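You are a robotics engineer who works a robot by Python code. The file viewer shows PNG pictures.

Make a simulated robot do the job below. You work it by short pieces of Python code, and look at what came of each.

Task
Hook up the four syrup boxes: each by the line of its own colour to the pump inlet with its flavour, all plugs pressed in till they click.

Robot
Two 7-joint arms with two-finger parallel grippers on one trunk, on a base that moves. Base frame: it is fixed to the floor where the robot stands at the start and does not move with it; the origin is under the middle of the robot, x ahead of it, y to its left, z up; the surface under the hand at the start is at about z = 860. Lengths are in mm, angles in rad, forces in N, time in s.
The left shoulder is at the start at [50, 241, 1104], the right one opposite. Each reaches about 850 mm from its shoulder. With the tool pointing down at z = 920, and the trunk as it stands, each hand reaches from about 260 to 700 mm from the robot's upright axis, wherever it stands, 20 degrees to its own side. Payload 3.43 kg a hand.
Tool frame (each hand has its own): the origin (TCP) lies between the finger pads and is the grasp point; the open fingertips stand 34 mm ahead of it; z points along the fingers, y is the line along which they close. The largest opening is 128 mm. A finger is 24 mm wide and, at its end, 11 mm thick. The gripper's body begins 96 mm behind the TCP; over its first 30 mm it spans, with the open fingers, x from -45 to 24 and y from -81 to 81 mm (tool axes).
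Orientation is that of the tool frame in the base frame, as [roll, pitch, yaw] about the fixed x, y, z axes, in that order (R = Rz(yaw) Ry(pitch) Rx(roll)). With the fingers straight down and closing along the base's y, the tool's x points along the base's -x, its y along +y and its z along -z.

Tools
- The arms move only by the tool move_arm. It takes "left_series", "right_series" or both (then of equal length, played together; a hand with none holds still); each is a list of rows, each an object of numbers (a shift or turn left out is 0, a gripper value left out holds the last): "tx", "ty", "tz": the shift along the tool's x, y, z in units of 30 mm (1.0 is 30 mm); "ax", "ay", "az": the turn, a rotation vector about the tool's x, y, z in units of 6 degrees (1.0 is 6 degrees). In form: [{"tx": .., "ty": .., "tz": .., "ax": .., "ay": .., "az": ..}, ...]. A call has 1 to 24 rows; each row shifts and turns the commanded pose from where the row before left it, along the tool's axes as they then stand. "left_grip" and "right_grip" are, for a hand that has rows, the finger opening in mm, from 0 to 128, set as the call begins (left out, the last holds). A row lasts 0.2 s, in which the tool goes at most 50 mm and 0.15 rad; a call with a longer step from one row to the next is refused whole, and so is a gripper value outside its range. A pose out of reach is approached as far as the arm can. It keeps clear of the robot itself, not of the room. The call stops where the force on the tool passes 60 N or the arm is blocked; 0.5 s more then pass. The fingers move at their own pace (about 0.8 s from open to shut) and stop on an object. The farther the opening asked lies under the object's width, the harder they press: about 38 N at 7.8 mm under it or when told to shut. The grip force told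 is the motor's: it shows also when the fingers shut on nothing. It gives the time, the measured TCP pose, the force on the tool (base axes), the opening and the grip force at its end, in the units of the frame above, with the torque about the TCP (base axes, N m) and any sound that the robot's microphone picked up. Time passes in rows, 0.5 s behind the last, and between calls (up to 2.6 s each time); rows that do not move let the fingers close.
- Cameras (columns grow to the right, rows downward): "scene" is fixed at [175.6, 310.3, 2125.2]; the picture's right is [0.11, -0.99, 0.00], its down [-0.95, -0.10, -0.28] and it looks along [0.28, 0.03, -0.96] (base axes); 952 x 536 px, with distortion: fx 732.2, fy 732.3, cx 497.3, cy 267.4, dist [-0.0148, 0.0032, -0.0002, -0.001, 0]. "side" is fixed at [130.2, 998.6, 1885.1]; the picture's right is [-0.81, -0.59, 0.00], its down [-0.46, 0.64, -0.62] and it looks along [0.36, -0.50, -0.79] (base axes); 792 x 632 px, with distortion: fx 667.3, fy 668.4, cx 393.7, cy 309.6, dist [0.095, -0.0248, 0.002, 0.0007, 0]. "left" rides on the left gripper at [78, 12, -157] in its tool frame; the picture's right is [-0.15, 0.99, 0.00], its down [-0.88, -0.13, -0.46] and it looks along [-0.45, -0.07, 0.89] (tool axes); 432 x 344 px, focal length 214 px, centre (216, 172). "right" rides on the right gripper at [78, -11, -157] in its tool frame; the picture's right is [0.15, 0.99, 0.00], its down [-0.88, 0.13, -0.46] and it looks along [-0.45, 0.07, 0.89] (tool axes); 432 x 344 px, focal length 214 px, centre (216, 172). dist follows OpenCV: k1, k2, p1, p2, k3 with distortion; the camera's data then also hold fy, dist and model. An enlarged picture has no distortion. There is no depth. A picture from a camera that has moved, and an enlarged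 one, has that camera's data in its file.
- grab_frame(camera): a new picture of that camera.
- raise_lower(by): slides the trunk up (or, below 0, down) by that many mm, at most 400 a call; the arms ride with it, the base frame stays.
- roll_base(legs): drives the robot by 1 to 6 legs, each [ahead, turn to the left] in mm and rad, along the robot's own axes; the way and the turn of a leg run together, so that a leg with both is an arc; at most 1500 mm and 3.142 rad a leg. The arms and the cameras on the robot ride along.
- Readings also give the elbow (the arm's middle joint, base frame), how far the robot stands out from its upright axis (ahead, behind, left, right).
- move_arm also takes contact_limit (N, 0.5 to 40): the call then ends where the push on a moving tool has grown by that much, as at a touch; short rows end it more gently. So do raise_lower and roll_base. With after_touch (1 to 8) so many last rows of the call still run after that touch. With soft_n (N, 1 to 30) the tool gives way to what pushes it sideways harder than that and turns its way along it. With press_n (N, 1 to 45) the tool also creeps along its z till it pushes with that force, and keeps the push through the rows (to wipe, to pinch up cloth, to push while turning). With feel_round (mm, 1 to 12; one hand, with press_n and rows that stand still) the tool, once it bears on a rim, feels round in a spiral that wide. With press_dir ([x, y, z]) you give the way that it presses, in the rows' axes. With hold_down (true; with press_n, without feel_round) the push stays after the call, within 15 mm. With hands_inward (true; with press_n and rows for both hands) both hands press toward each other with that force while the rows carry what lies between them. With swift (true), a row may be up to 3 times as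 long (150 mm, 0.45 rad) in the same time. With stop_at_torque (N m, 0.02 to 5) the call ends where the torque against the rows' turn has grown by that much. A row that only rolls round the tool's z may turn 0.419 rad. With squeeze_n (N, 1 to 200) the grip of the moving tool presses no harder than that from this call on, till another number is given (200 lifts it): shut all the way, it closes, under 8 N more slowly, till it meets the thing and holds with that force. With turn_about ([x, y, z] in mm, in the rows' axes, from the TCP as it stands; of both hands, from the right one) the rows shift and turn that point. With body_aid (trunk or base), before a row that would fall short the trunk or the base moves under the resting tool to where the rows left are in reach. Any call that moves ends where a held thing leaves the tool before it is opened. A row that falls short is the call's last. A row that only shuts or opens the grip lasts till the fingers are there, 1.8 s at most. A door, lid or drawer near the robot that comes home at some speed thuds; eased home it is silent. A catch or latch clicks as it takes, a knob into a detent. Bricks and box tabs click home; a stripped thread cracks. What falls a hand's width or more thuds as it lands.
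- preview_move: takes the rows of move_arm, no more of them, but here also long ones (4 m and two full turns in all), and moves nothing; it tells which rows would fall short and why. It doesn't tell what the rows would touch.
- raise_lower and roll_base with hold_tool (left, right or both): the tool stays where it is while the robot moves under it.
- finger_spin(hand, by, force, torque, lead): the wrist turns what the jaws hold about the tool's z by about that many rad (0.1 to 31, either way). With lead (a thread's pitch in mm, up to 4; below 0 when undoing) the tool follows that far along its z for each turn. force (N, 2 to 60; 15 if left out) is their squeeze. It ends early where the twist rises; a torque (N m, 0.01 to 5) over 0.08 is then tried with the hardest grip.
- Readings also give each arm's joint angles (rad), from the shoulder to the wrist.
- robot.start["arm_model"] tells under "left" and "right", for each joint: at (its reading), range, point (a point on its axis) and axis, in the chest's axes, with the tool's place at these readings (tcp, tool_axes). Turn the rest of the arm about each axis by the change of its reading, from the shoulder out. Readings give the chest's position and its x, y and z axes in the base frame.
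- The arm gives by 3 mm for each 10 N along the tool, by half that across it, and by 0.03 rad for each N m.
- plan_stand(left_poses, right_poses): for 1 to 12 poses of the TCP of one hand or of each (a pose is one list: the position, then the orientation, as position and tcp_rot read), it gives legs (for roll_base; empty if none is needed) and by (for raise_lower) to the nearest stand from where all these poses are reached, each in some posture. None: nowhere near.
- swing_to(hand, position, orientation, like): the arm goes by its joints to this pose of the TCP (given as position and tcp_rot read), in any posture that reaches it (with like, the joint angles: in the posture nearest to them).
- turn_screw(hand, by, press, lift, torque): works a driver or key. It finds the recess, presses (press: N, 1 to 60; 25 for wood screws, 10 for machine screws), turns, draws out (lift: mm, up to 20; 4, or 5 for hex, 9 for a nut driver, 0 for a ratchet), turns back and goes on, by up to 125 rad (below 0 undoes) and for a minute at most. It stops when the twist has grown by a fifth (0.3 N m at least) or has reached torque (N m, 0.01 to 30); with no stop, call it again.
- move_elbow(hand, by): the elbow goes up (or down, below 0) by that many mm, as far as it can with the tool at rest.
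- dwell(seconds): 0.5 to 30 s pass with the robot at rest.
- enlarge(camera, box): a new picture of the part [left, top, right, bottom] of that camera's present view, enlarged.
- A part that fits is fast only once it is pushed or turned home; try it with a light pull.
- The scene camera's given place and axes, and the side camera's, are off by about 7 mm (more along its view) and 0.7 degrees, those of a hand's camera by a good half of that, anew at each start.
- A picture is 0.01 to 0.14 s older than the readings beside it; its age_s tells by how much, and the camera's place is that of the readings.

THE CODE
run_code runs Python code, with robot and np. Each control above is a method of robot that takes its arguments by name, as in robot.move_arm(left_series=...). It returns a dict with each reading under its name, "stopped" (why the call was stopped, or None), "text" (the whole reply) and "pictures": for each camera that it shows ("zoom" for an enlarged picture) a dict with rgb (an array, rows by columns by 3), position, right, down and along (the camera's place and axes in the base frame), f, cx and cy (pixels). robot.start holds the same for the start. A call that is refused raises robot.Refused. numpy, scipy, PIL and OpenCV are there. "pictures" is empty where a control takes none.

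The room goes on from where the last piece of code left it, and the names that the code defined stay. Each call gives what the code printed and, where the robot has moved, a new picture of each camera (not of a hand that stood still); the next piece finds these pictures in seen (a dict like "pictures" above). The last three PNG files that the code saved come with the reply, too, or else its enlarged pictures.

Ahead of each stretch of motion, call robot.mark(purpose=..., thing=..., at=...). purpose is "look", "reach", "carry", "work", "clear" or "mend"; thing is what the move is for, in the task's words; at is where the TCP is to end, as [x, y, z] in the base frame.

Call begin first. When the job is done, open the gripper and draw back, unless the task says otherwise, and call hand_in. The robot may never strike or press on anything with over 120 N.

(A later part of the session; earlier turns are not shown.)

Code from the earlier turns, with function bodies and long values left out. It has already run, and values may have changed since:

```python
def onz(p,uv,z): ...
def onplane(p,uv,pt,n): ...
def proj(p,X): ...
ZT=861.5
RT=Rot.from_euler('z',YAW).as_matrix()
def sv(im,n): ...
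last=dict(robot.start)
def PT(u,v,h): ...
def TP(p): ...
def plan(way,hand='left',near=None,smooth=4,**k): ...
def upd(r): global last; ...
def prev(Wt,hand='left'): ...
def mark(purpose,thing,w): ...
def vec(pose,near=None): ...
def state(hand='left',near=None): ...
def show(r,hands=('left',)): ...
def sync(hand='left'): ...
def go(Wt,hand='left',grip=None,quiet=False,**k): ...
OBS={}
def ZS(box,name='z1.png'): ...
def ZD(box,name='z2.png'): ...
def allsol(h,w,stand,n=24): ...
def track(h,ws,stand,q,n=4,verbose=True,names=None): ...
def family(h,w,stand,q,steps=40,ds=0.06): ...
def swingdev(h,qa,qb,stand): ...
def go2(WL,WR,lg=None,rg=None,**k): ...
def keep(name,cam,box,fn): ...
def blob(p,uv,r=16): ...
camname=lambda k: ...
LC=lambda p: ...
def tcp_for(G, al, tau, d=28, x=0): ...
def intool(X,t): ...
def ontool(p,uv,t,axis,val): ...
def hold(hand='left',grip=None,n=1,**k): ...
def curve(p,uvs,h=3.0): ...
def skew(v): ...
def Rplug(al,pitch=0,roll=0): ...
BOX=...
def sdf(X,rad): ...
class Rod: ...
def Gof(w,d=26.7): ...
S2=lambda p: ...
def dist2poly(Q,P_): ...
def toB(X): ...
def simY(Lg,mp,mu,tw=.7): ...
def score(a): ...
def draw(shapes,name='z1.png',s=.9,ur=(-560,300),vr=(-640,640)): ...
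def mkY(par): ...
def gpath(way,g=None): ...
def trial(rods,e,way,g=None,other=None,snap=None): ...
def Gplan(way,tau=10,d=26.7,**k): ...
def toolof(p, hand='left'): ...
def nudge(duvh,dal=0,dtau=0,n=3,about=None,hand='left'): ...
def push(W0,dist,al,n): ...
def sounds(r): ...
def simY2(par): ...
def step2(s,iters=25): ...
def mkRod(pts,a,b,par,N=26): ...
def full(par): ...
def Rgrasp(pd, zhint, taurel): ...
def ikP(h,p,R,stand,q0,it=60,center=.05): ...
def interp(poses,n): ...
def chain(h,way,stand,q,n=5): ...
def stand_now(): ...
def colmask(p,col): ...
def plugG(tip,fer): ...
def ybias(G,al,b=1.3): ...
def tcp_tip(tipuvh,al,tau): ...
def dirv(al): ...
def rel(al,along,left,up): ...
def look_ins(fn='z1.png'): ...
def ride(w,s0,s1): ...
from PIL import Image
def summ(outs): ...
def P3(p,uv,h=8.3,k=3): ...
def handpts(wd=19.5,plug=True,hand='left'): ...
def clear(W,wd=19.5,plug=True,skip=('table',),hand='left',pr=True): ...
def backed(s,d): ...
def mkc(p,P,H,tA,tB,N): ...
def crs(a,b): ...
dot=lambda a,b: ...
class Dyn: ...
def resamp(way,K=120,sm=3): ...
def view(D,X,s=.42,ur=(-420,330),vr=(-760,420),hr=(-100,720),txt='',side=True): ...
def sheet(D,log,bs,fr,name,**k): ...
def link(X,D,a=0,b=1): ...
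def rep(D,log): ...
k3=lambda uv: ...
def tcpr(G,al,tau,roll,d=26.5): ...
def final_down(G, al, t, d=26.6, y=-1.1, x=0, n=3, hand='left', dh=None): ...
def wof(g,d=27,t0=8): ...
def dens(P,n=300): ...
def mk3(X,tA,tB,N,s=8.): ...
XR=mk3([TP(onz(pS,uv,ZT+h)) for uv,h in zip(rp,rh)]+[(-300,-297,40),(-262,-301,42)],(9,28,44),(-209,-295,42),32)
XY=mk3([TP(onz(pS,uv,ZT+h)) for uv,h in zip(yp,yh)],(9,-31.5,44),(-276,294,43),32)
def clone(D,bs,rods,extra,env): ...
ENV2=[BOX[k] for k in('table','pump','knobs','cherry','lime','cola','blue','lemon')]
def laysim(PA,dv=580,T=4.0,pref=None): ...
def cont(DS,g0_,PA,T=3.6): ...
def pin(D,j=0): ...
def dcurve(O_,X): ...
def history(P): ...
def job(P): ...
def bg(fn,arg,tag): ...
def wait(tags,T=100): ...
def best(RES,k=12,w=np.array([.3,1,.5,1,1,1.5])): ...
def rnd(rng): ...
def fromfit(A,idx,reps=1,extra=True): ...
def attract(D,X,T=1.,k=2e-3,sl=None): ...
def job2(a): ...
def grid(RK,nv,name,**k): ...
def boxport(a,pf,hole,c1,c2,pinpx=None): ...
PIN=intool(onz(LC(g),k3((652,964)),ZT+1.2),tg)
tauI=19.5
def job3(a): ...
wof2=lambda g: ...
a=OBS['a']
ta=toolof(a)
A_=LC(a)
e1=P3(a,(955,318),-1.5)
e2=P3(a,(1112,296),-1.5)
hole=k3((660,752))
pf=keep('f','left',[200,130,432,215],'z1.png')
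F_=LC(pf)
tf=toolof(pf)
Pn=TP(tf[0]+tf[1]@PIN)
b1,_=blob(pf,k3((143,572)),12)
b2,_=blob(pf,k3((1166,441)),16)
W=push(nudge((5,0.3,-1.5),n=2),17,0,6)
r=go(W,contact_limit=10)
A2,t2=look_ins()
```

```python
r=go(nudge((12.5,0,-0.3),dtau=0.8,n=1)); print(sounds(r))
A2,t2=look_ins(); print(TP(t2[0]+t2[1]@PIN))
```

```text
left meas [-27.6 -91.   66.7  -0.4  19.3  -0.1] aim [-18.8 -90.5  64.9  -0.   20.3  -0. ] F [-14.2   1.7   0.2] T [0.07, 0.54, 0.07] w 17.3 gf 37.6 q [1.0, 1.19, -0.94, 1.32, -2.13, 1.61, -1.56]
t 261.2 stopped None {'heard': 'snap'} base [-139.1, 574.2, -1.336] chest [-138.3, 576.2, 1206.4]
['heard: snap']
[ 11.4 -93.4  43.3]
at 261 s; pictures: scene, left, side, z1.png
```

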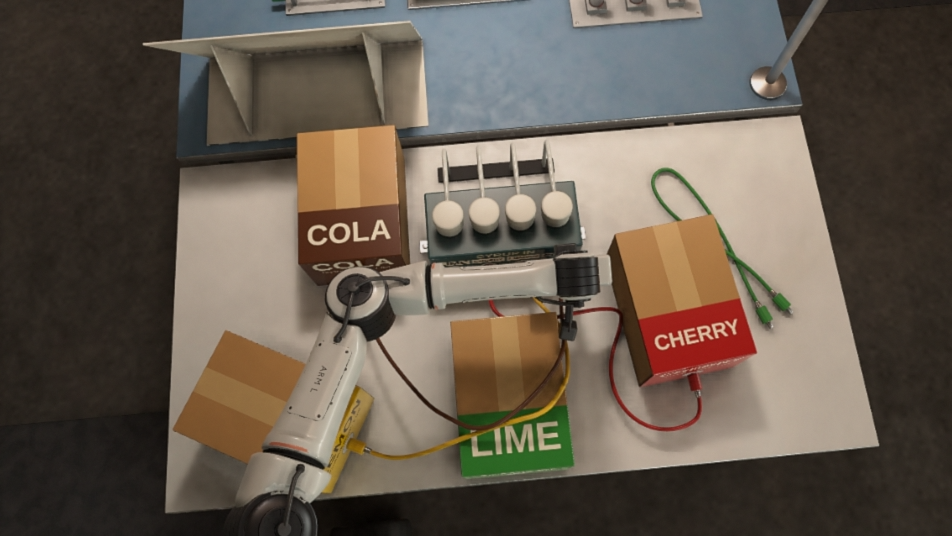

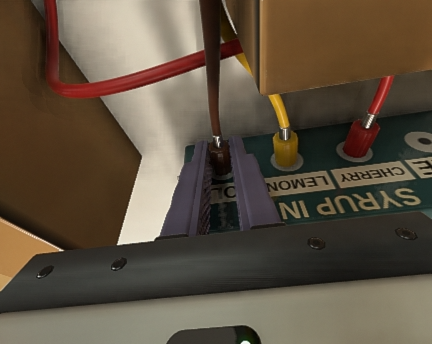

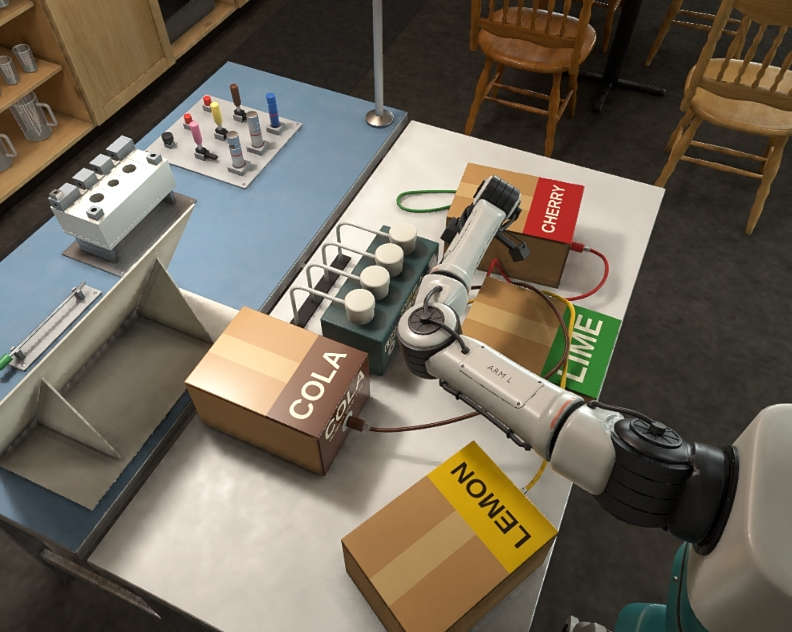

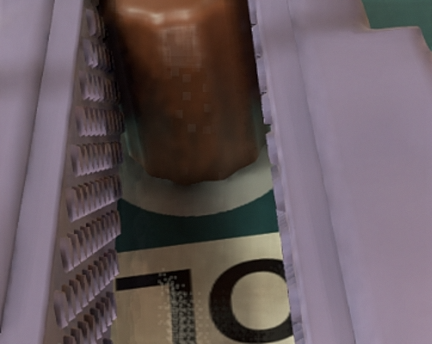

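```python
r=go(nudge((-12.5,0,0.4),dtau=-0.8,n=2)); print(sounds(r))
A2,t2=look_ins('z3.png')
pG=ZS([635,155,815,340],'z1.png'); pS=ZS([330,240,730,480],'z2.png')
```

```text
left meas [-27.9 -90.7  66.4  -0.4  20.1  -0.6] aim [-31.  -90.5  65.8  -0.   19.5  -0. ] F [ 2.6 -3.5 -1.6] T [-0.08, 0.2, -0.1] w 17.3 gf 38.4 q [0.99, 1.2, -0.94, 1.34, -2.14, 1.6, -1.54]
t 261.9 stopped None {} base [-138.6, 574.2, -1.336] chest [-135.5, 576.8, 1206.7]
[]
at 262 s; pictures: scene, side, z3.png, z1.png, z2.png
```

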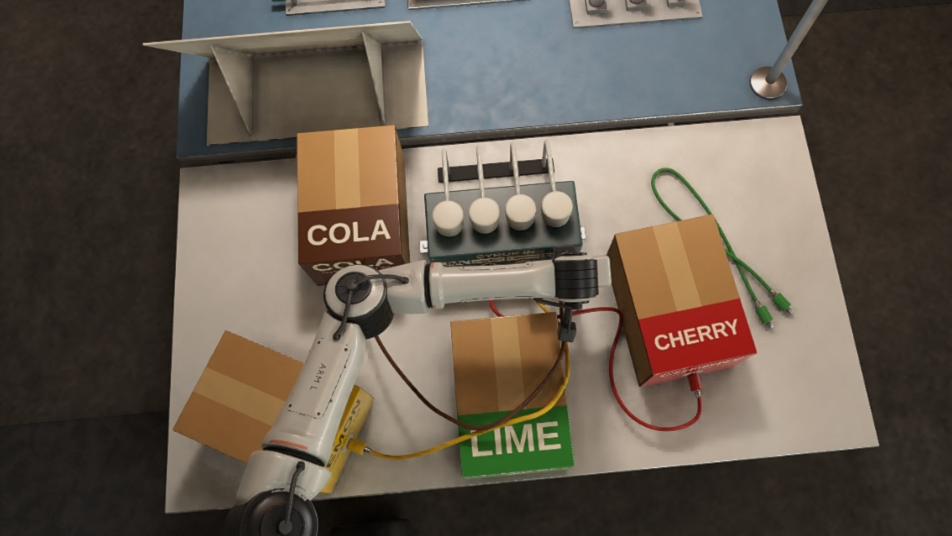

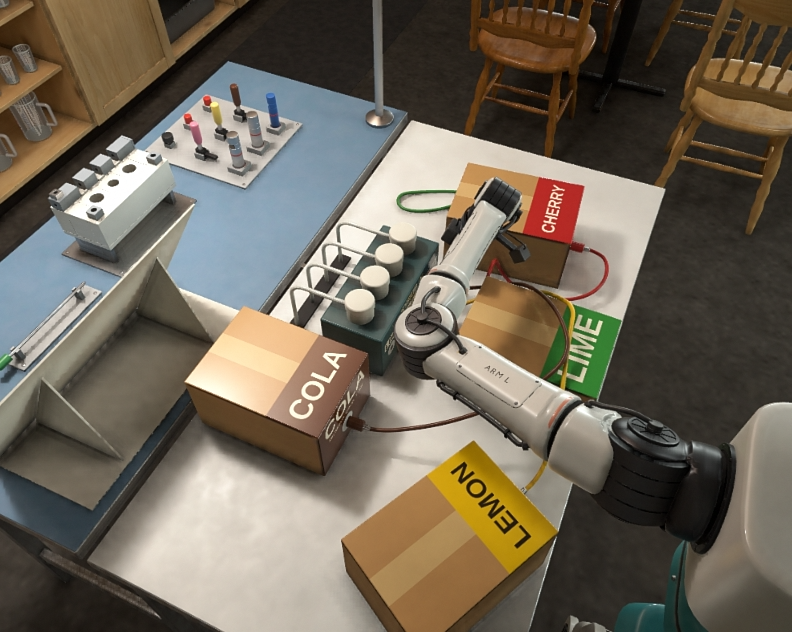

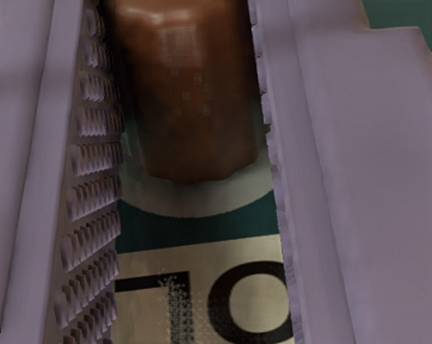

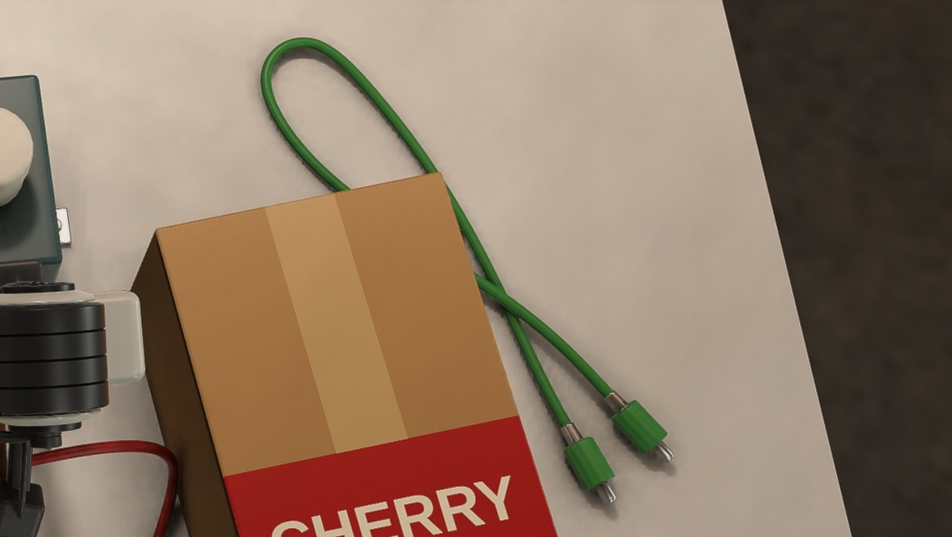

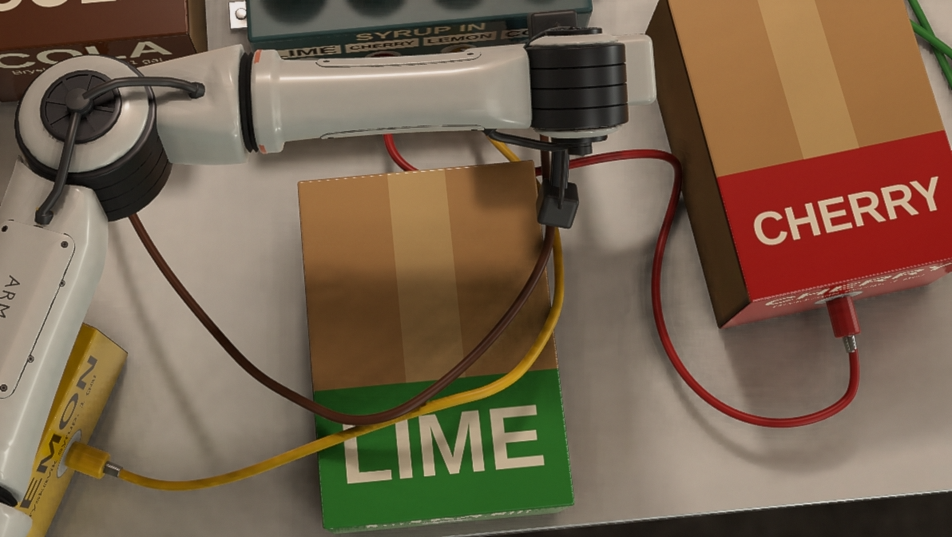

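```python
gp=[(611,396),(585,368),(550,335),(505,303),(475,277),(410,236),(345,190),(305,155),(278,118),(266,82),(274,55),(300,42),(330,51),(365,85),(400,130),(435,175),(470,235),(505,300),(540,375),(567,425)]
gh=[8,7,8,9,5,2,2,2,2,2,5,7,6,3,2,2,2,2,3,7]
XG2,LG2=mkc(pG,gp,gh,(671,458),(610,499),32); print(LG2,XG2[[0,1,-2,-1]])
for nm,t_,f_ in(('Ga',(671,458),(611,396)),('Gb',(610,499),(567,425))): print(nm,plugG(TP(onz(pG,t_,ZT+8.3)),TP(onz(pG,f_,ZT+8.3))))
bq=[((135,220),52),((165,275),70),((215,335),100),((265,385),130),((315,410),152),((360,420),165),((410,408),168),((460,370),160),((505,320),146),((540,265),126),((552,230),112)]
XBr=mk3([(-39,254,42)]+[TP(onz(pS,uv,ZT+h)) for uv,h in bq]+[(-110,-90,78),(-78,-91,52),(-44,-91.5,44)],(14,254,42),(9,-91.5,44),34,s=40.); print(np.round(XBr[::3]).astype(int).tolist())
GV=[dict(Lg=185,tw=.75,cr=.03,mu=1.25,mup=.32,mp=300,muh=.9,phi=0),dict(Lg=200,tw=.9,cr=.02,mu=1.1,mup=.45,mp=350,muh=.9,phi=45),dict(Lg=215,tw=1.3,ky=.01,mu=1.0,mup=.35,mp=300,muh=.9,phi=0)]
def mkG(P):
    D=Dyn([XG2,XR,XY,XBr],P,ENV2); D.dt=2.2e-4; k=D.kap(); D.k0[:,:16,0]+=np.radians([p['phi'] for p in P])[:,None]/16
    for r_ in range(1,4):
        a,b_=D.off[r_],D.off[r_+1]; D.k0[:,a:b_-2]=k[:,a:b_-2]; pin(D,a); pin(D,b_-2)
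    keep_=(D.rod[D.PI]==0); D.PI,D.PJ=D.PI[keep_],D.PJ[keep_]; D.cols=[(0,170,0),(230,0,0),(230,190,0),(130,40,20)]; pin(D); return D
def job4(a):
    PA,T=a; nv=len(GV); D=mkG(GV*len(PA)); g0_=D.pose(0); g0_[:,3]%=360; log=[]; D.run(T,{0:[resamp([tuple(g0_[b])]+PA[b//nv]) for b in range(D.B)]},log,every=.2); D.run(.5,log=log); return D.x,D.R,D.k0,D.pose(D.pB[0]),log
endG=[(-48,88,130,0,0),(-43,88,44,0,0)]
PG=[[(-92,-487,90,213,0),(-90,-440,260,170,0),(-70,-250,280,110,0),(-55,60,250,50,0)]+endG,
    [(-92,-487,90,213,0),(20,-450,230,170,0),(60,-260,250,115,0),(-40,-100,240,90,0),(-50,100,200,40,0)]+endG,
    [(-92,-487,90,213,0),(-130,-440,260,160,0),(-140,-250,300,100,0),(-110,200,280,70,0),(-55,110,200,15,0)]+endG,
    [(-92,-487,90,213,0),(60,-470,150,160,0),(110,-300,130,110,0),(20,-165,190,120,0),(-50,-60,200,90,0),(-50,100,180,40,0)]+endG]
for i in range(2): bg(job4,(PG[2*i:2*i+2],5.),f'g{i}')
RG=wait(['g0','g1'],105)
```

```text
639.1408180812037 [[-129.9 -498.5    8. ]
 [ -86.  -468.8    8. ]
 [-101.4 -438.9    7. ]
 [-151.6 -455.9    8. ]]
Ga (array([-105.3, -481.7,    8.3]), np.float64(-145.98207324720883), np.float64(0.0), np.float64(50.45535208380099))
Gb (array([-123.8, -446.1,    8.3]), np.float64(-160.76593724083676), np.float64(2.5689101157458776e-13), np.float64(50.7123697922457))
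len 706
[[14, 254, 42], [-78, 241, 44], [-134, 217, 58], [-185, 189, 80], [-230, 156, 108], [-267, 117, 139], [-289, 65, 164], [-273, 7, 164], [-233, -37, 146], [-186, -71, 124], [-135, -88, 92], [-83, -91, 58], [8, -91, 44]]
running
at 262 s; pictures: none, as the robot has not moved
```

```python
RG=wait(['g0','g1'],100); DV=mkG(GV[:1]); grid(RG,3,'m1.png',s=.5,ur=(-400,280),vr=(-640,300))
```

```text
done
0 [[44, -470, 8, -81, 0], [41, -448, 8, -81, 2], [-11, -509, 8, -101, 1]]
1 [[40, -471, 8, -83, 0], [39, -446, 8, -82, 2], [5, -495, 8, -96, 0]]
2 [[-86, -419, 94, -81, -31], [-167, -450, 99, -111, -23], [-240, -450, 90, -125, -24]]
3 [[35, -465, 8, -86, 0], [20, -463, 8, -94, 1], [30, -477, 8, -88, 0]]
at 262 s; pictures: m1.png
```

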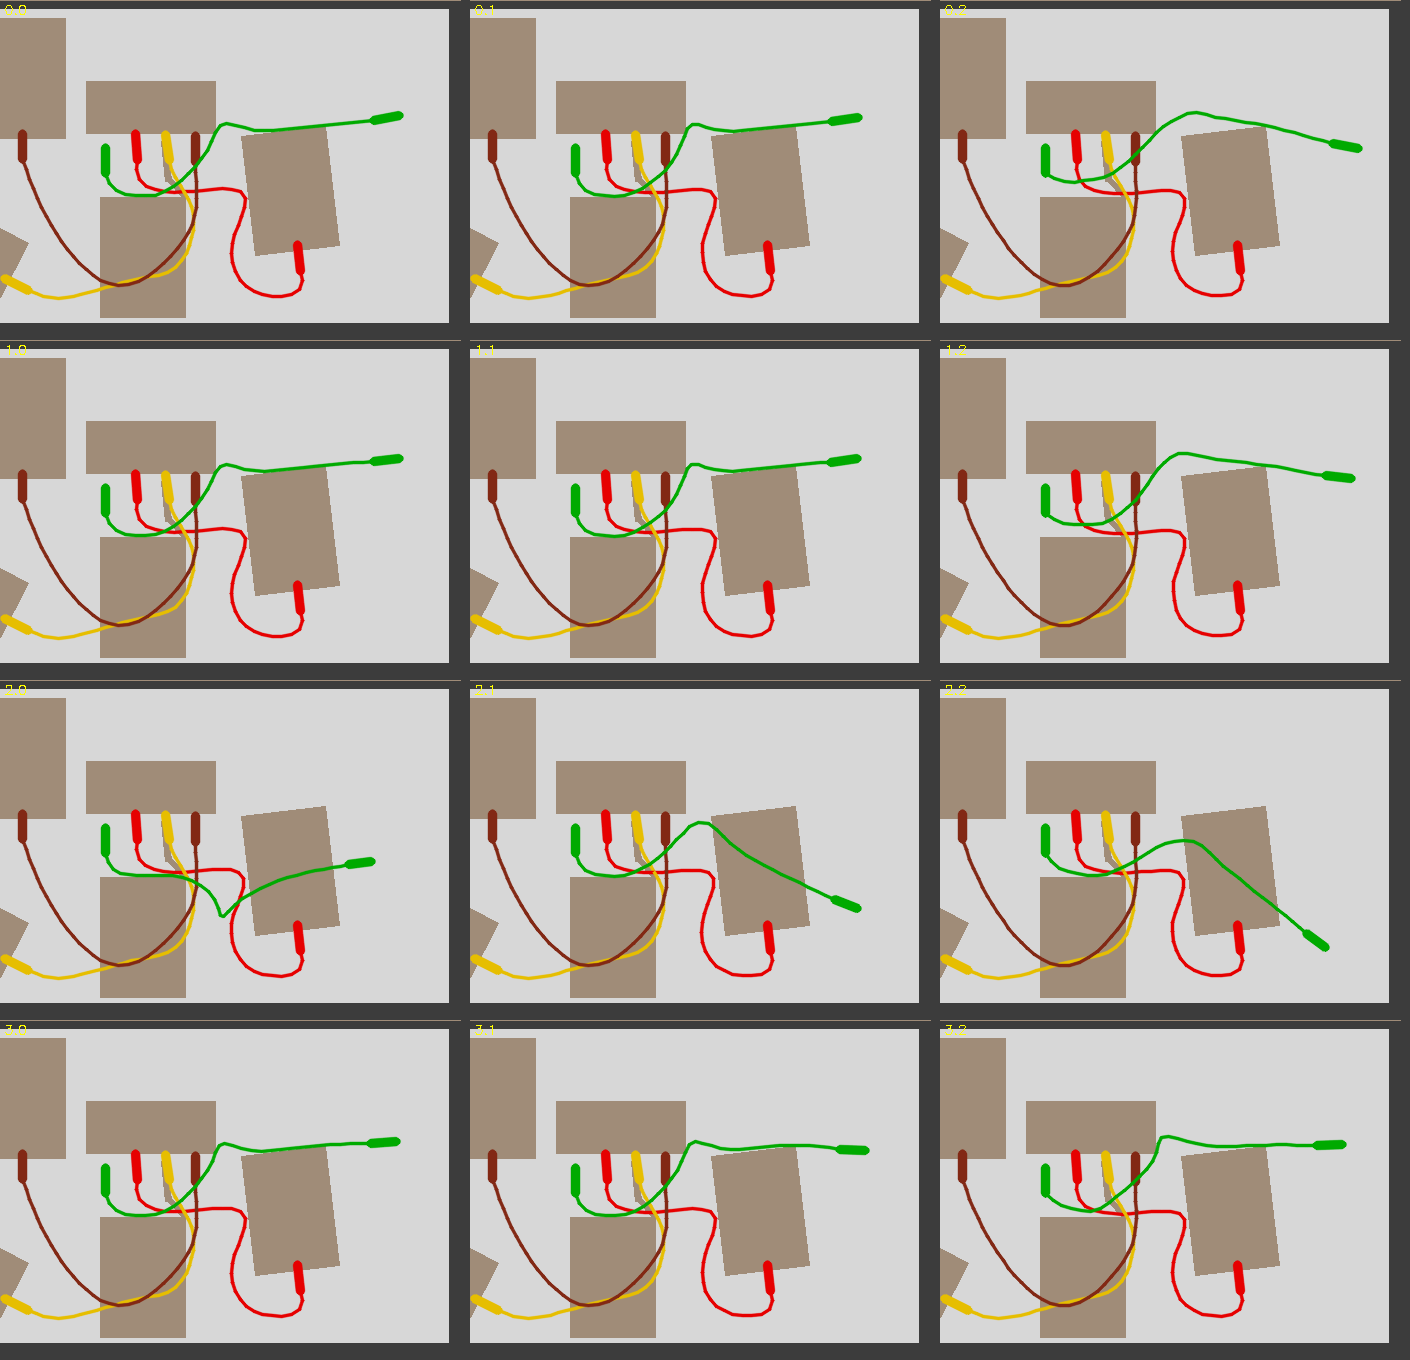

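```python
import inspect
a=robot.grab_frame(camera='scene'); b=robot.grab_frame(camera='side')
from PIL import Image
Image.fromarray(a['pictures']['scene']['rgb']).save('s1.png'); Image.fromarray(b['pictures']['side']['rgb']).save('s2.png')
```

```text
at 262 s; pictures: s1.png, s2.png
```

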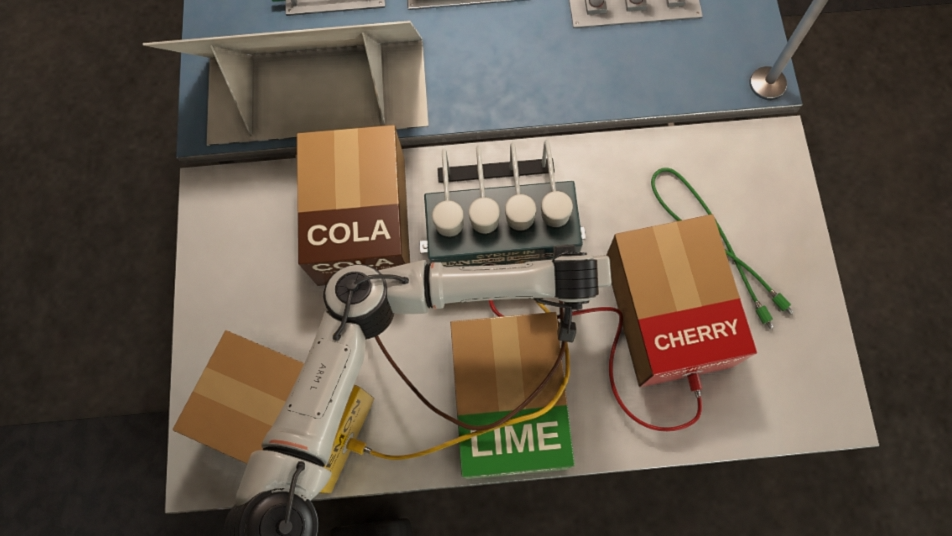

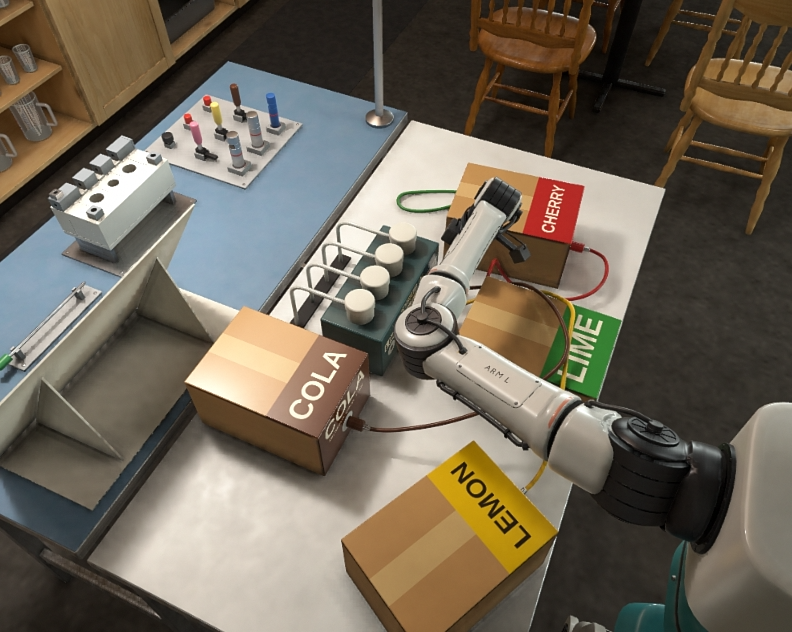

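```python
Image.fromarray(robot.start['pictures']['scene']['rgb']).save('s1.png'); Image.fromarray(robot.start['pictures']['side']['rgb']).save('s2.png')
print(BOX); print(robot.start['text'][:3000])
p=keep('br_in','left',[0,0,432,344],'z1.png')
```

```text
{'table': (-51, 0, 0, 313, 596, -60, -1.5), 'pump': (66, -1.5, 0, 52, 129, -1.5, 108), 'knobs': (59, -1.5, 0, 23, 113, 100, 149), 'cola': (123, 254, 0.2, 120, 85, -1.5, 128), 'cherry': (-102, -281, 6.6, 120, 85, -1.5, 128), 'lime': (-235, 14, 0, 120, 85, -1.5, 128), 'lemon': (-226.5, 389.5, 62.3, 120, 85, -1.5, 128), 'y1': (-42, -33, 5, 40, 6, -1.5, 56), 'y2': (-97, -55, 42, 26, 5, -1.5, 90), 'blue': (580, 0, 0, 300, 620, -40, 25)}
time: 0.0
left_position: [372.6, 234.1, 1171.8]
left_tcp_rot: [3.141, 0.002, -3.139]
left_ft_force: [-0.7, 0.2, -0.2]
left_wrist_torque: [0.01, -0.01, 0.0]
left_gripper_width: 128.2
left_gripper_force: 0.1
left_joint angles: [-0.337, 2.477, 0.883, 1.649, 2.452, -1.752, 0.73]
left_elbow: [142.6, 419.3, 1338.6]
right_position: [365.8, -64.9, 1223.5]
right_tcp_rot: [3.14, -0.001, 3.142]
right_ft_force: [0.4, 0.2, -0.2]
right_wrist_torque: [0.02, -0.04, 0.01]
right_gripper_width: 127.9
right_gripper_force: 0.0
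right_joint angles: [2.356, 0.288, -1.482, 1.314, -0.86, 2.011, -1.915]
right_elbow: [263.3, -310.9, 1321.7]
trunk travel left (down, up): [-275.0, 126.0]
robot x, y, heading: [-2.2, 1.7, 0.002]
stands out: [420.0, 280.0, 495.0, 374.0]
chest position: [0.3, 0.2, 1102.8]
chest axes: [[1.0, 0.0, 0.0], [0.0, 1.0, 0.0], [0.0, 0.0, 1.0]]
at 262 s; pictures: s1.png, s2.png, z1.png
```

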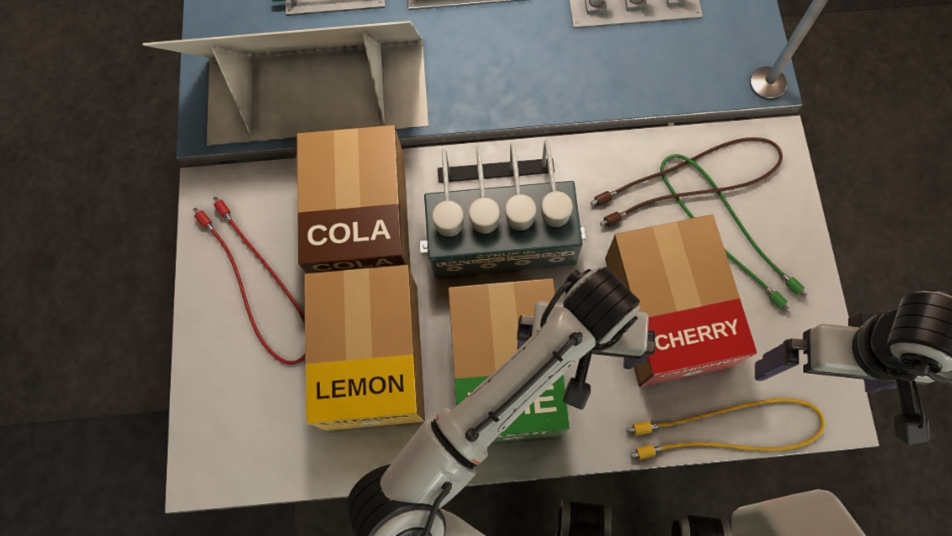

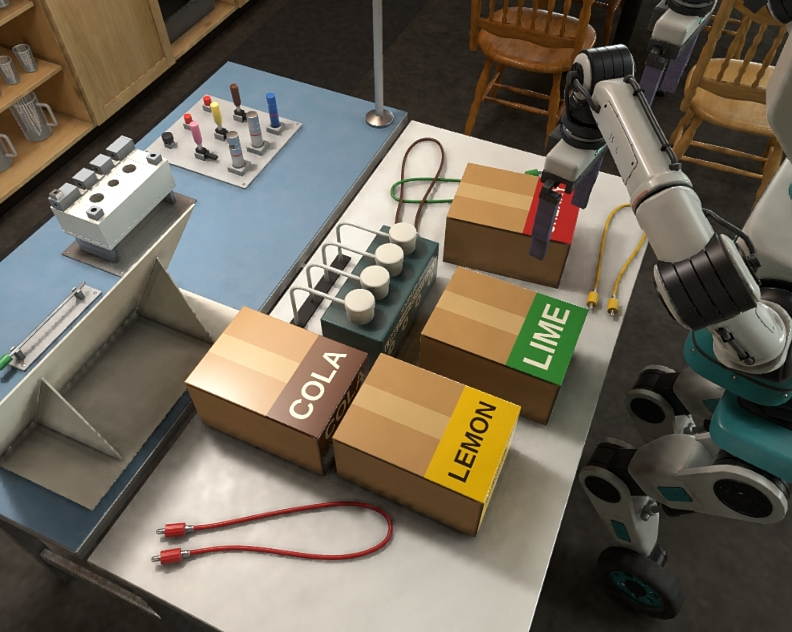

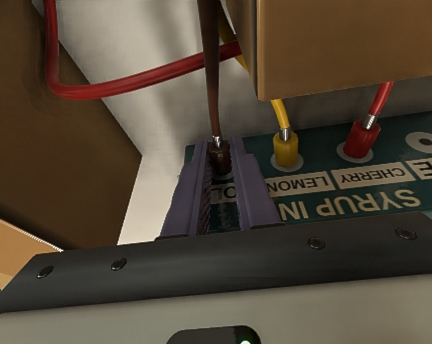

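```python
zs=ZS([730,265,810,340],'z1.png'); print(zs['rgb'].shape)
zd=ZS([630,150,810,340],'z2.png'); print(zd['rgb'].shape)
print(stand_now(), last['left_joint angles'], last['right_position'], TP(np.array(last['right_position'])), last['stands out'])
```

```text
(537, 952, 3)
(537, 952, 3)
(-643, 360, np.float64(-88.2), 1207) [0.993, 1.196, -0.944, 1.344, -2.136, 1.604, -1.538] [-390.6, 228.2, 1260.6] [-963.2   70.4  399.1] [534.0, 280.0, 623.0, 589.0]
at 262 s; pictures: z1.png, z2.png
```

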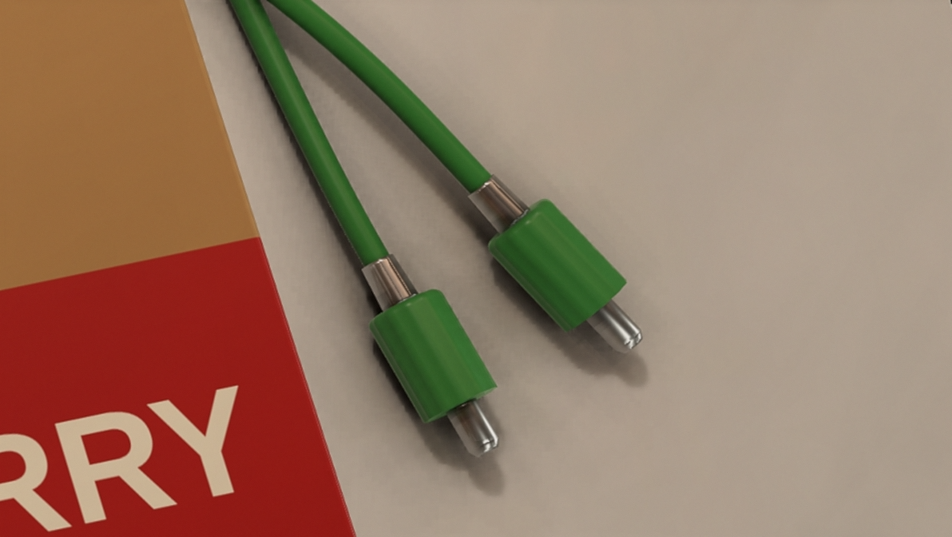

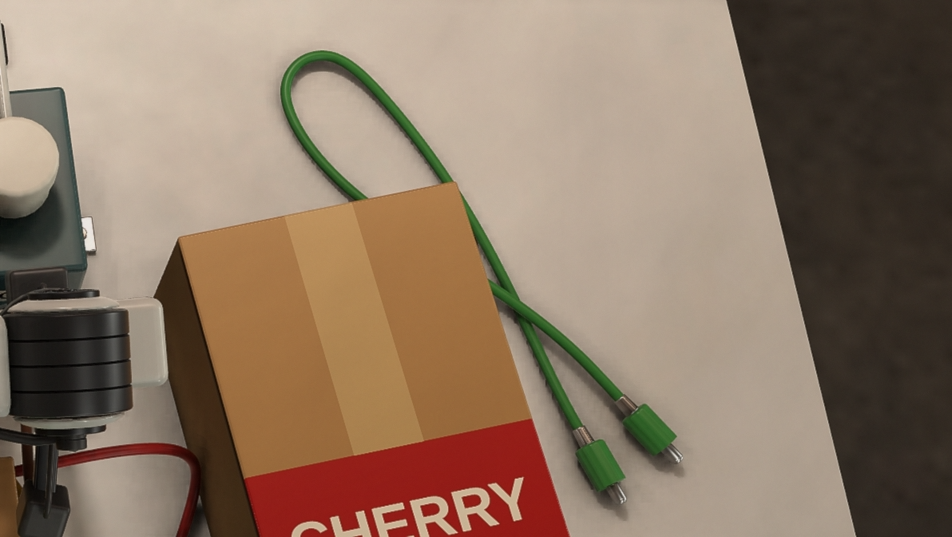

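```python
print(zd['position'],zs['position'])
f=lambda uv,h=8.3: TP(onz(zs,uv,ZT+h))
Ga,ala,_,La=plugG(f((632,345)),f((482,187))); Gb,alb,_,Lb=plugG(f((484,450)),f((376,263))); print(Ga,ala%360,La,Gb,alb%360,Lb)
s0=stand_now(); s0=(s0[0],s0[1],s0[2],s0[3])
for D_ in(440,480,520):
    s1=backed(s0,D_); print('drive',D_,np.round(s1))
    w0=state(near=0); w1=w0+[0,0,130,0,-5,0]; w2=[-100,-20,300,110,8,0]; w3=ride(w2,s0,s1); w4=tcp_for(Ga+[0,0,45],ala%360,9,27); w5=tcp_for(Ga,ala%360,9,27)
    track('left',[w0,w1,w2,w3,w4,w5],[s0,s0,s0,s1,s1,s1],last['left_joint angles'],n=8)
```

```text
[ 173.7  310.1 2122.8] [ 173.7  310.1 2122.8]
[-105.1 -480.8    8.3] 213.41197217245164 51.67859536896178 [-124.7 -445.5    8.3] 199.08123893764122 51.86003267050076
drive 440 [-629.  -80.  -88. 1207.]
 [-31.  -90.5  65.8  -0.   19.5] [-643.   360.   -88.2 1207. ] [1.18, 1.22, -1.21, 1.33, -2.04, 1.55, -1.5] err 0.0 mg 0.46 elbow [-112.  210.  304.]
 [-31.  -90.5 195.8  -0.   14.5] [-643.   360.   -88.2 1207. ] [1.89, 1.22, -1.76, 1.25, -1.76, 1.7, -1.61] err 0.0 mg 0.3 elbow [-113.  206.  381.]
 [-100.  -20.  300.  110.    8.] [-643.   360.   -88.2 1207. ] [2.43, 1.19, -2.16, 1.25, -1.31, 2.01, 0.34] err 2.4 mg 0.0 elbow [-116.  233.  438.]
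 [ -86.2 -459.8  300.   110.     8. ] [-629.2  -79.8  -88.2 1207. ] [2.43, 1.19, -2.16, 1.25, -1.31, 2.01, 0.34] err 2.4 mg 0.0 elbow [-102. -207.  438.]
 [-101.6 -478.5   80.   213.4    9. ] [-629.2  -79.8  -88.2 1207. ] [1.58, 1.48, -1.68, 1.56, -1.44, 1.38, 2.18] err 0.0 mg 0.63 elbow [ -78. -159.  344.]
 [-101.6 -478.5   35.   213.4    9. ] [-629.2  -79.8  -88.2 1207. ] [1.3, 1.46, -1.51, 1.53, -1.46, 1.27, 2.16] err 0.0 mg 0.74 elbow [ -79. -165.  332.]
drive 480 [-628. -120.  -88. 1207.]
 [-31.  -90.5  65.8  -0.   19.5] [-643.   360.   -88.2 1207. ] [1.18, 1.22, -1.21, 1.33, -2.04, 1.55, -1.5] err 0.0 mg 0.46 elbow [-112.  210.  304.]
 [-31.  -90.5 195.8  -0.   14.5] [-643.   360.   -88.2 1207. ] [1.89, 1.22, -1.76, 1.25, -1.76, 1.7, -1.61] err 0.0 mg 0.3 elbow [-113.  206.  381.]
 [-100.  -20.  300.  110.    8.] [-643.   360.   -88.2 1207. ] [2.43, 1.19, -2.16, 1.25, -1.31, 2.01, 0.34] err 2.4 mg 0.0 elbow [-116.  233.  438.]
 [ -84.9 -499.8  300.   110.     8. ] [-627.9 -119.8  -88.2 1207. ] [2.43, 1.19, -2.16, 1.25, -1.31, 2.01, 0.34] err 2.4 mg 0.0 elbow [-101. -247.  438.]
 [-101.6 -478.5   80.   213.4    9. ] [-627.9 -119.8  -88.2 1207. ] [1.56, 1.61, -1.66, 1.7, -1.45, 1.38, 2.19] err 0.0 mg 0.63 elbow [ -75. -159.  344.]
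 [-101.6 -478.5   35.   213.4    9. ] [-627.9 -119.8  -88.2 1207. ] [1.23, 1.59, -1.48, 1.67, -1.46, 1.23, 2.17] err 0.0 mg 0.78 elbow [ -75. -167.  342.]
drive 520 [-627. -160.  -88. 1207.]
 [-31.  -90.5  65.8  -0.   19.5] [-643.   360.   -88.2 1207. ] [1.18, 1.22, -1.21, 1.33, -2.04, 1.55, -1.5] err 0.0 mg 0.46 elbow [-112.  210.  304.]
 [-31.  -90.5 195.8  -0.   14.5] [-643.   360.   -88.2 1207. ] [1.89, 1.22, -1.76, 1.25, -1.76, 1.7, -1.61] err 0.0 mg 0.3 elbow [-113.  206.  381.]
 [-100.  -20.  300.  110.    8.] [-643.   360.   -88.2 1207. ] [2.43, 1.19, -2.16, 1.25, -1.31, 2.01, 0.34] err 2.4 mg 0.0 elbow [-116.  233.  438.]
 [ -83.7 -539.7  300.   110.     8. ] [-626.7 -159.7  -88.2 1207. ] [2.43, 1.19, -2.16, 1.25, -1.31, 2.01, 0.34] err 2.4 mg 0.0 elbow [-100. -287.  438.]
 [-101.6 -478.5   80.   213.4    9. ] [-626.7 -159.7  -88.2 1207. ] [1.52, 1.74, -1.63, 1.82, -1.46, 1.37, 2.18] err 0.0 mg 0.64 elbow [ -76. -159.  346.]
 [-101.6 -478.5   35.   213.4    9. ] [-626.7 -159.7  -88.2 1207. ] [1.17, 1.71, -1.47, 1.79, -1.45, 1.18, 2.16] err 0.0 mg 0.72 elbow [ -75. -171.  357.]
at 262 s; pictures: none, as the robot has not moved
```

```python
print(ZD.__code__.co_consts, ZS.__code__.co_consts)
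r=robot.enlarge(camera='side',box=[420,200,620,360]); p=r['pictures']['zoom']; print(p['position'],p['rgb'].shape); sv(p['rgb'],'z2.png')
print(r['text'][:600])
```

```text
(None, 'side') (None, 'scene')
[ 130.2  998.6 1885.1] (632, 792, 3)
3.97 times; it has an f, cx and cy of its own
at 262 s; pictures: z2.png
```

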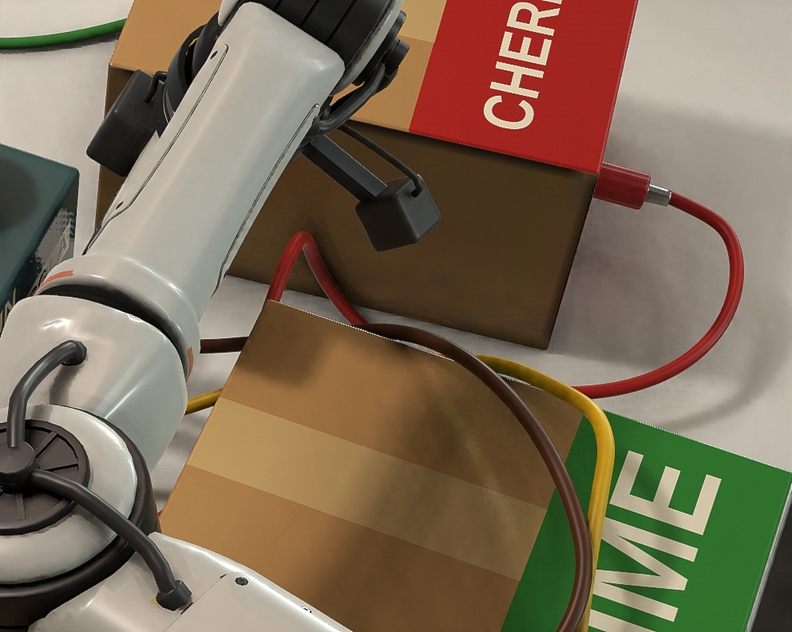

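```python
w0=state(near=0)
W=plan([w0+[0,0,60,0,0,0],w0+[0,0,130,4,-3,0],[-75,-50,255,70,10,0],[-100,-35,260,112,9,0]],near=0,step=40,astep=7.5)
print(len(W)); print(prev(W)); clear(W,wd=33,plug=False)
```

```text
20
every row is in reach
{'pump': (23, 0.0, (-11, 27, 34)), 'cherry': (36, 0.0, (24, -81, -96)), 'lime': (38, 0.0, (105, 37, -135)), 'y1': (23, 0.0, (12, 28, 10)), 'y2': (24, 0.0, (16, 38, -40))}
at 262 s; pictures: scene, side
```

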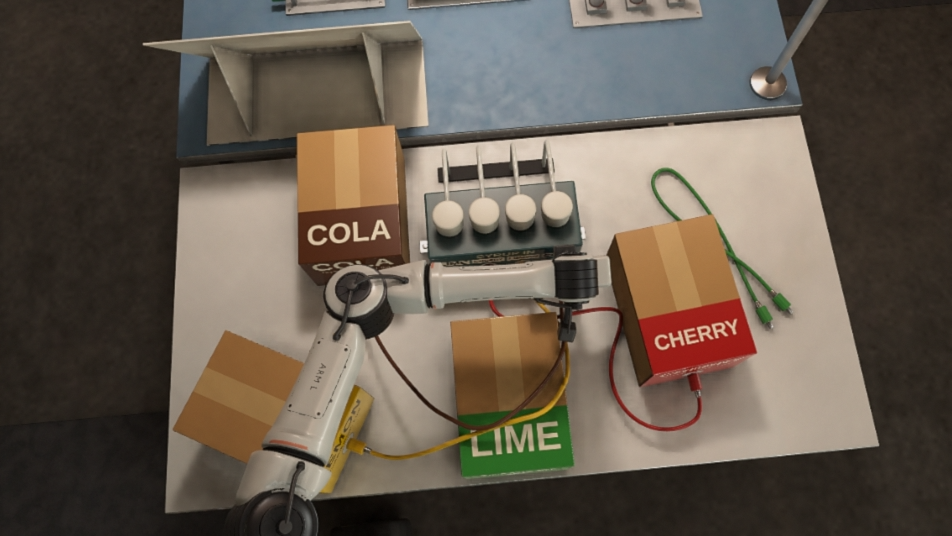

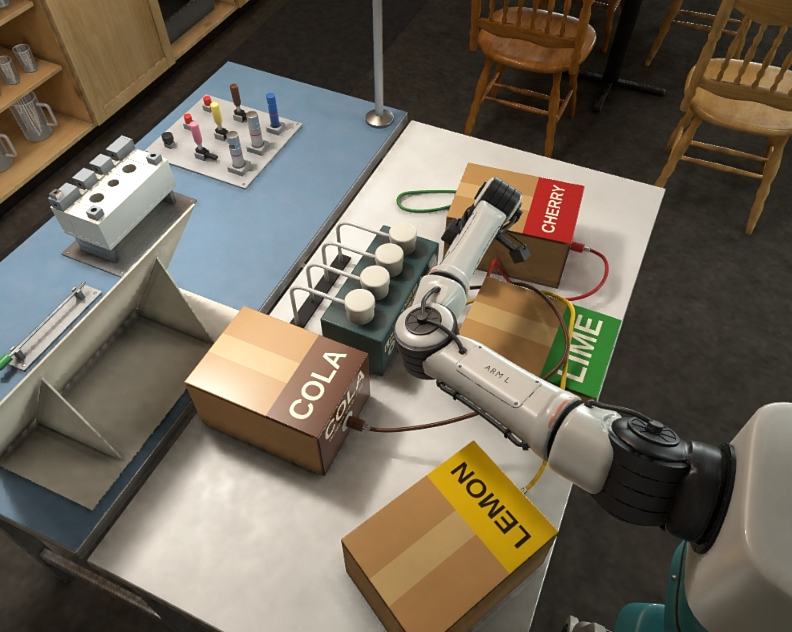

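```python
mark('clear','brown plug in the COLA inlet',W[-1])
r=hold(grip=33)
r=go(W); print(sounds(r))
```

```text
left meas [-28.1 -90.8  66.7  -0.5  19.8  -0.7] aim [-31.  -90.5  65.8  -0.   19.5  -0. ] F [0.7 0.8 0.4] T [-0.01, 0.04, 0.02] w 33.3 gf 0.1 q [0.99, 1.2, -0.94, 1.34, -2.13, 1.6, -1.54]
t 263.6 stopped None {'left_mean force': [0.26, 0.05, 0.1], 'right_mean force': [-0.02, 0.15, 0.12]} base [-138.9, 574.2, -1.336] chest [-136.3, 577.0, 1206.5]
left meas [-103.4  -33.8  259.8  112.     8.4   -0.5] aim [-100.  -35.  260.  112.    9.    0.] F [ 1.8 -1.4 -0.5] T [0.01, -0.0, 0.02] w 33.3 gf 0.0 q [2.12, 1.23, -1.83, 1.27, -1.42, 2.0, 0.4]
t 268.0 stopped None {} base [-138.9, 574.2, -1.336] chest [-136.4, 577.2, 1206.6]
[]
at 268 s; pictures: scene, left, side
```

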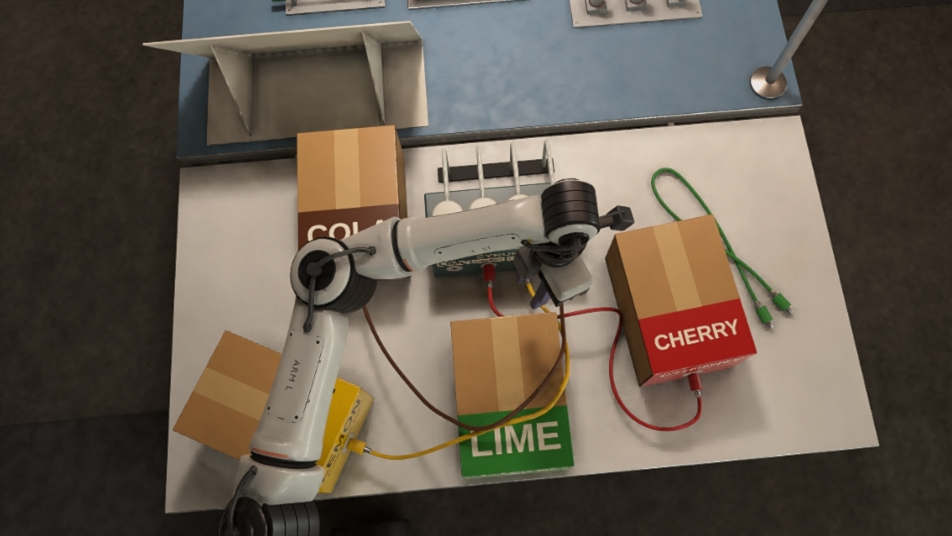

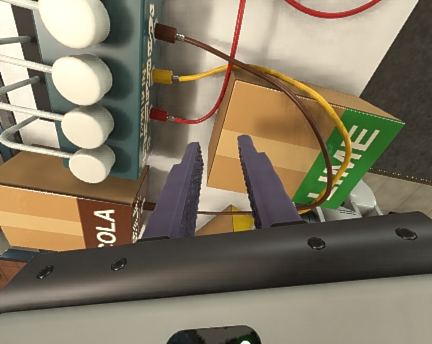

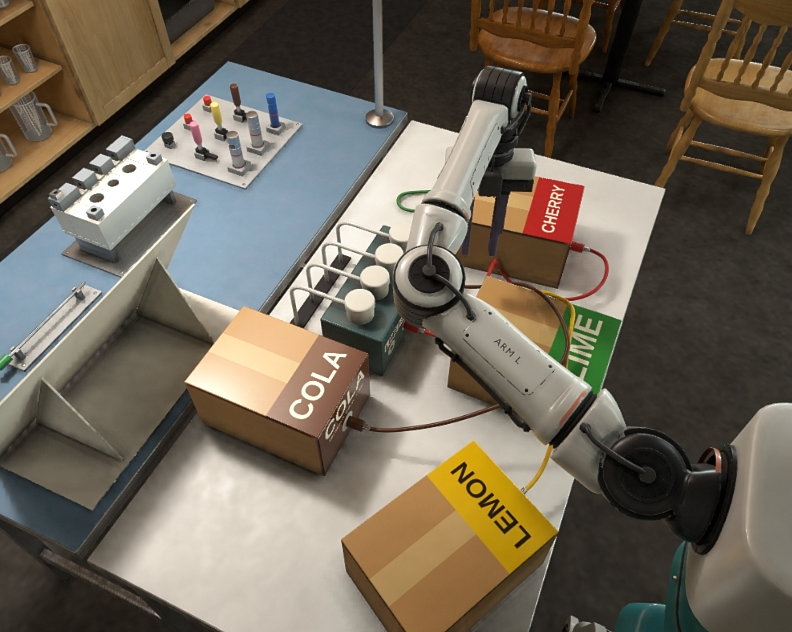

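```python
alA=ala%360
wA=tcp_for(Ga+[0,0,38],alA,9,27)
mark('reach','green plug',tcp_for(Ga,alA,9,27))
r=upd(robot.roll_base(legs=[[450,0]])); sync('left'); sync('right'); show(r); print(stand_now(),sounds(r))
W=plan([[wA[0]+3,wA[1]-4,150,195,9,0],wA+[0,0,25,0,0,0],wA],near=112,step=35,astep=7.5); print(len(W),prev(W)); clear(W,wd=32,plug=False)
```

```text
left meas [ -91.7 -485.5  260.8  111.7    8.3   -0.5] aim [ -91.7 -485.5  260.8  111.7    8.3   -0.5] F [-0.   0.4  0.5] T [0.02, 0.01, 0.01] w 33.3 gf 0.1 q [2.12, 1.23, -1.83, 1.27, -1.42, 2.01, 0.4]
t 270.8 stopped None {} base [-31.2, 140.7, -1.342] chest [-33.0, 139.9, 1206.6]
(-631, -89, np.float64(-88.6), 1207) []
17 every row is in reach
{'cherry': (42, 16.0, (24, -81, -96))}
at 271 s; pictures: scene, right, left, side
```

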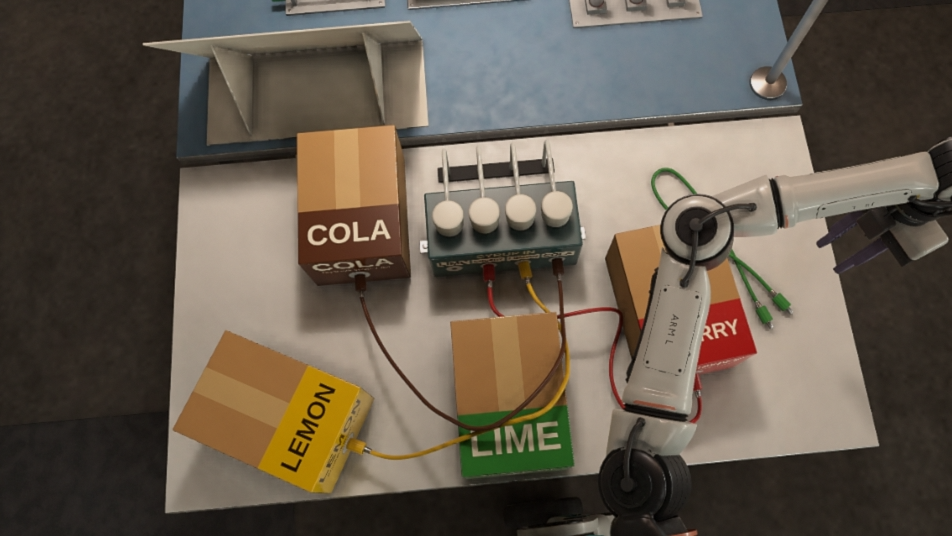

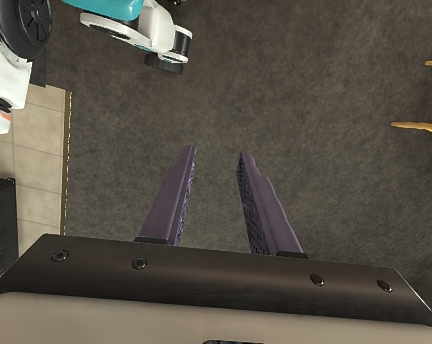

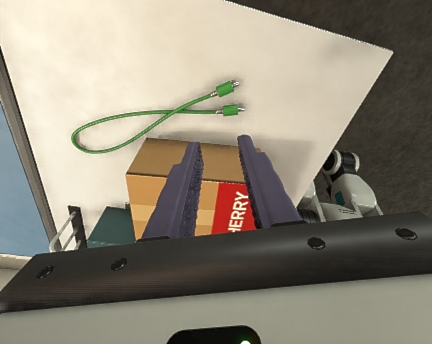

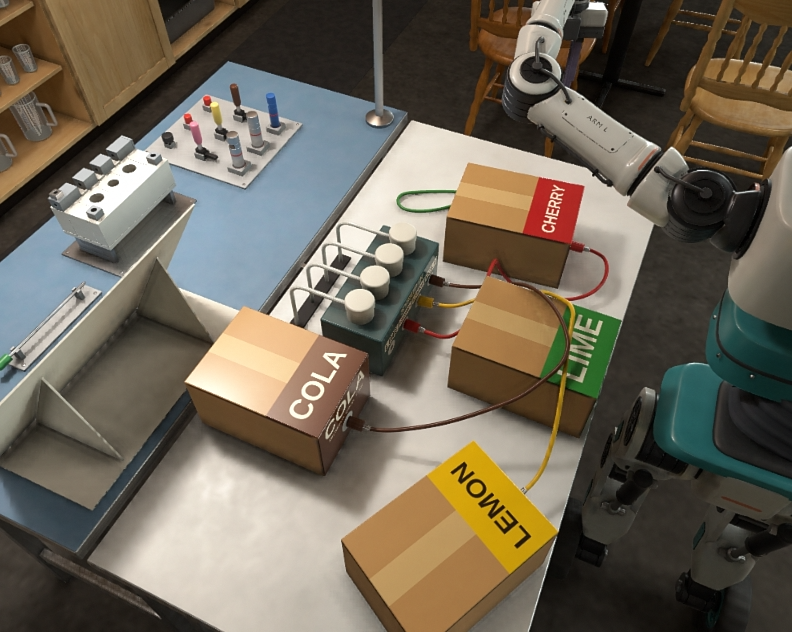

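```python
r=go(W,grip=28)
p=keep('ga','left',[175,95,265,167],'z1.png'); print(p['rgb'].shape, vec(toolof(p),near=213))
```

```text
left meas [-100.8 -479.9   71.6 -146.6    8.8   -0.1] aim [-101.6 -478.4   73.  -146.6    9.    -0. ] F [-0.1 -0.2 -0.4] T [0.0, 0.02, -0.01] w 28.5 gf 0.0 q [1.76, 1.52, -1.9, 1.58, -1.43, 1.35, 2.17]
t 274.6 stopped None {} base [-31.1, 140.2, -1.342] chest [-32.3, 137.8, 1206.5]
(344, 432, 3) [-101.8 -479.5   71.1  213.5    8.9    0. ]
at 275 s; pictures: scene, left, side, z1.png
```

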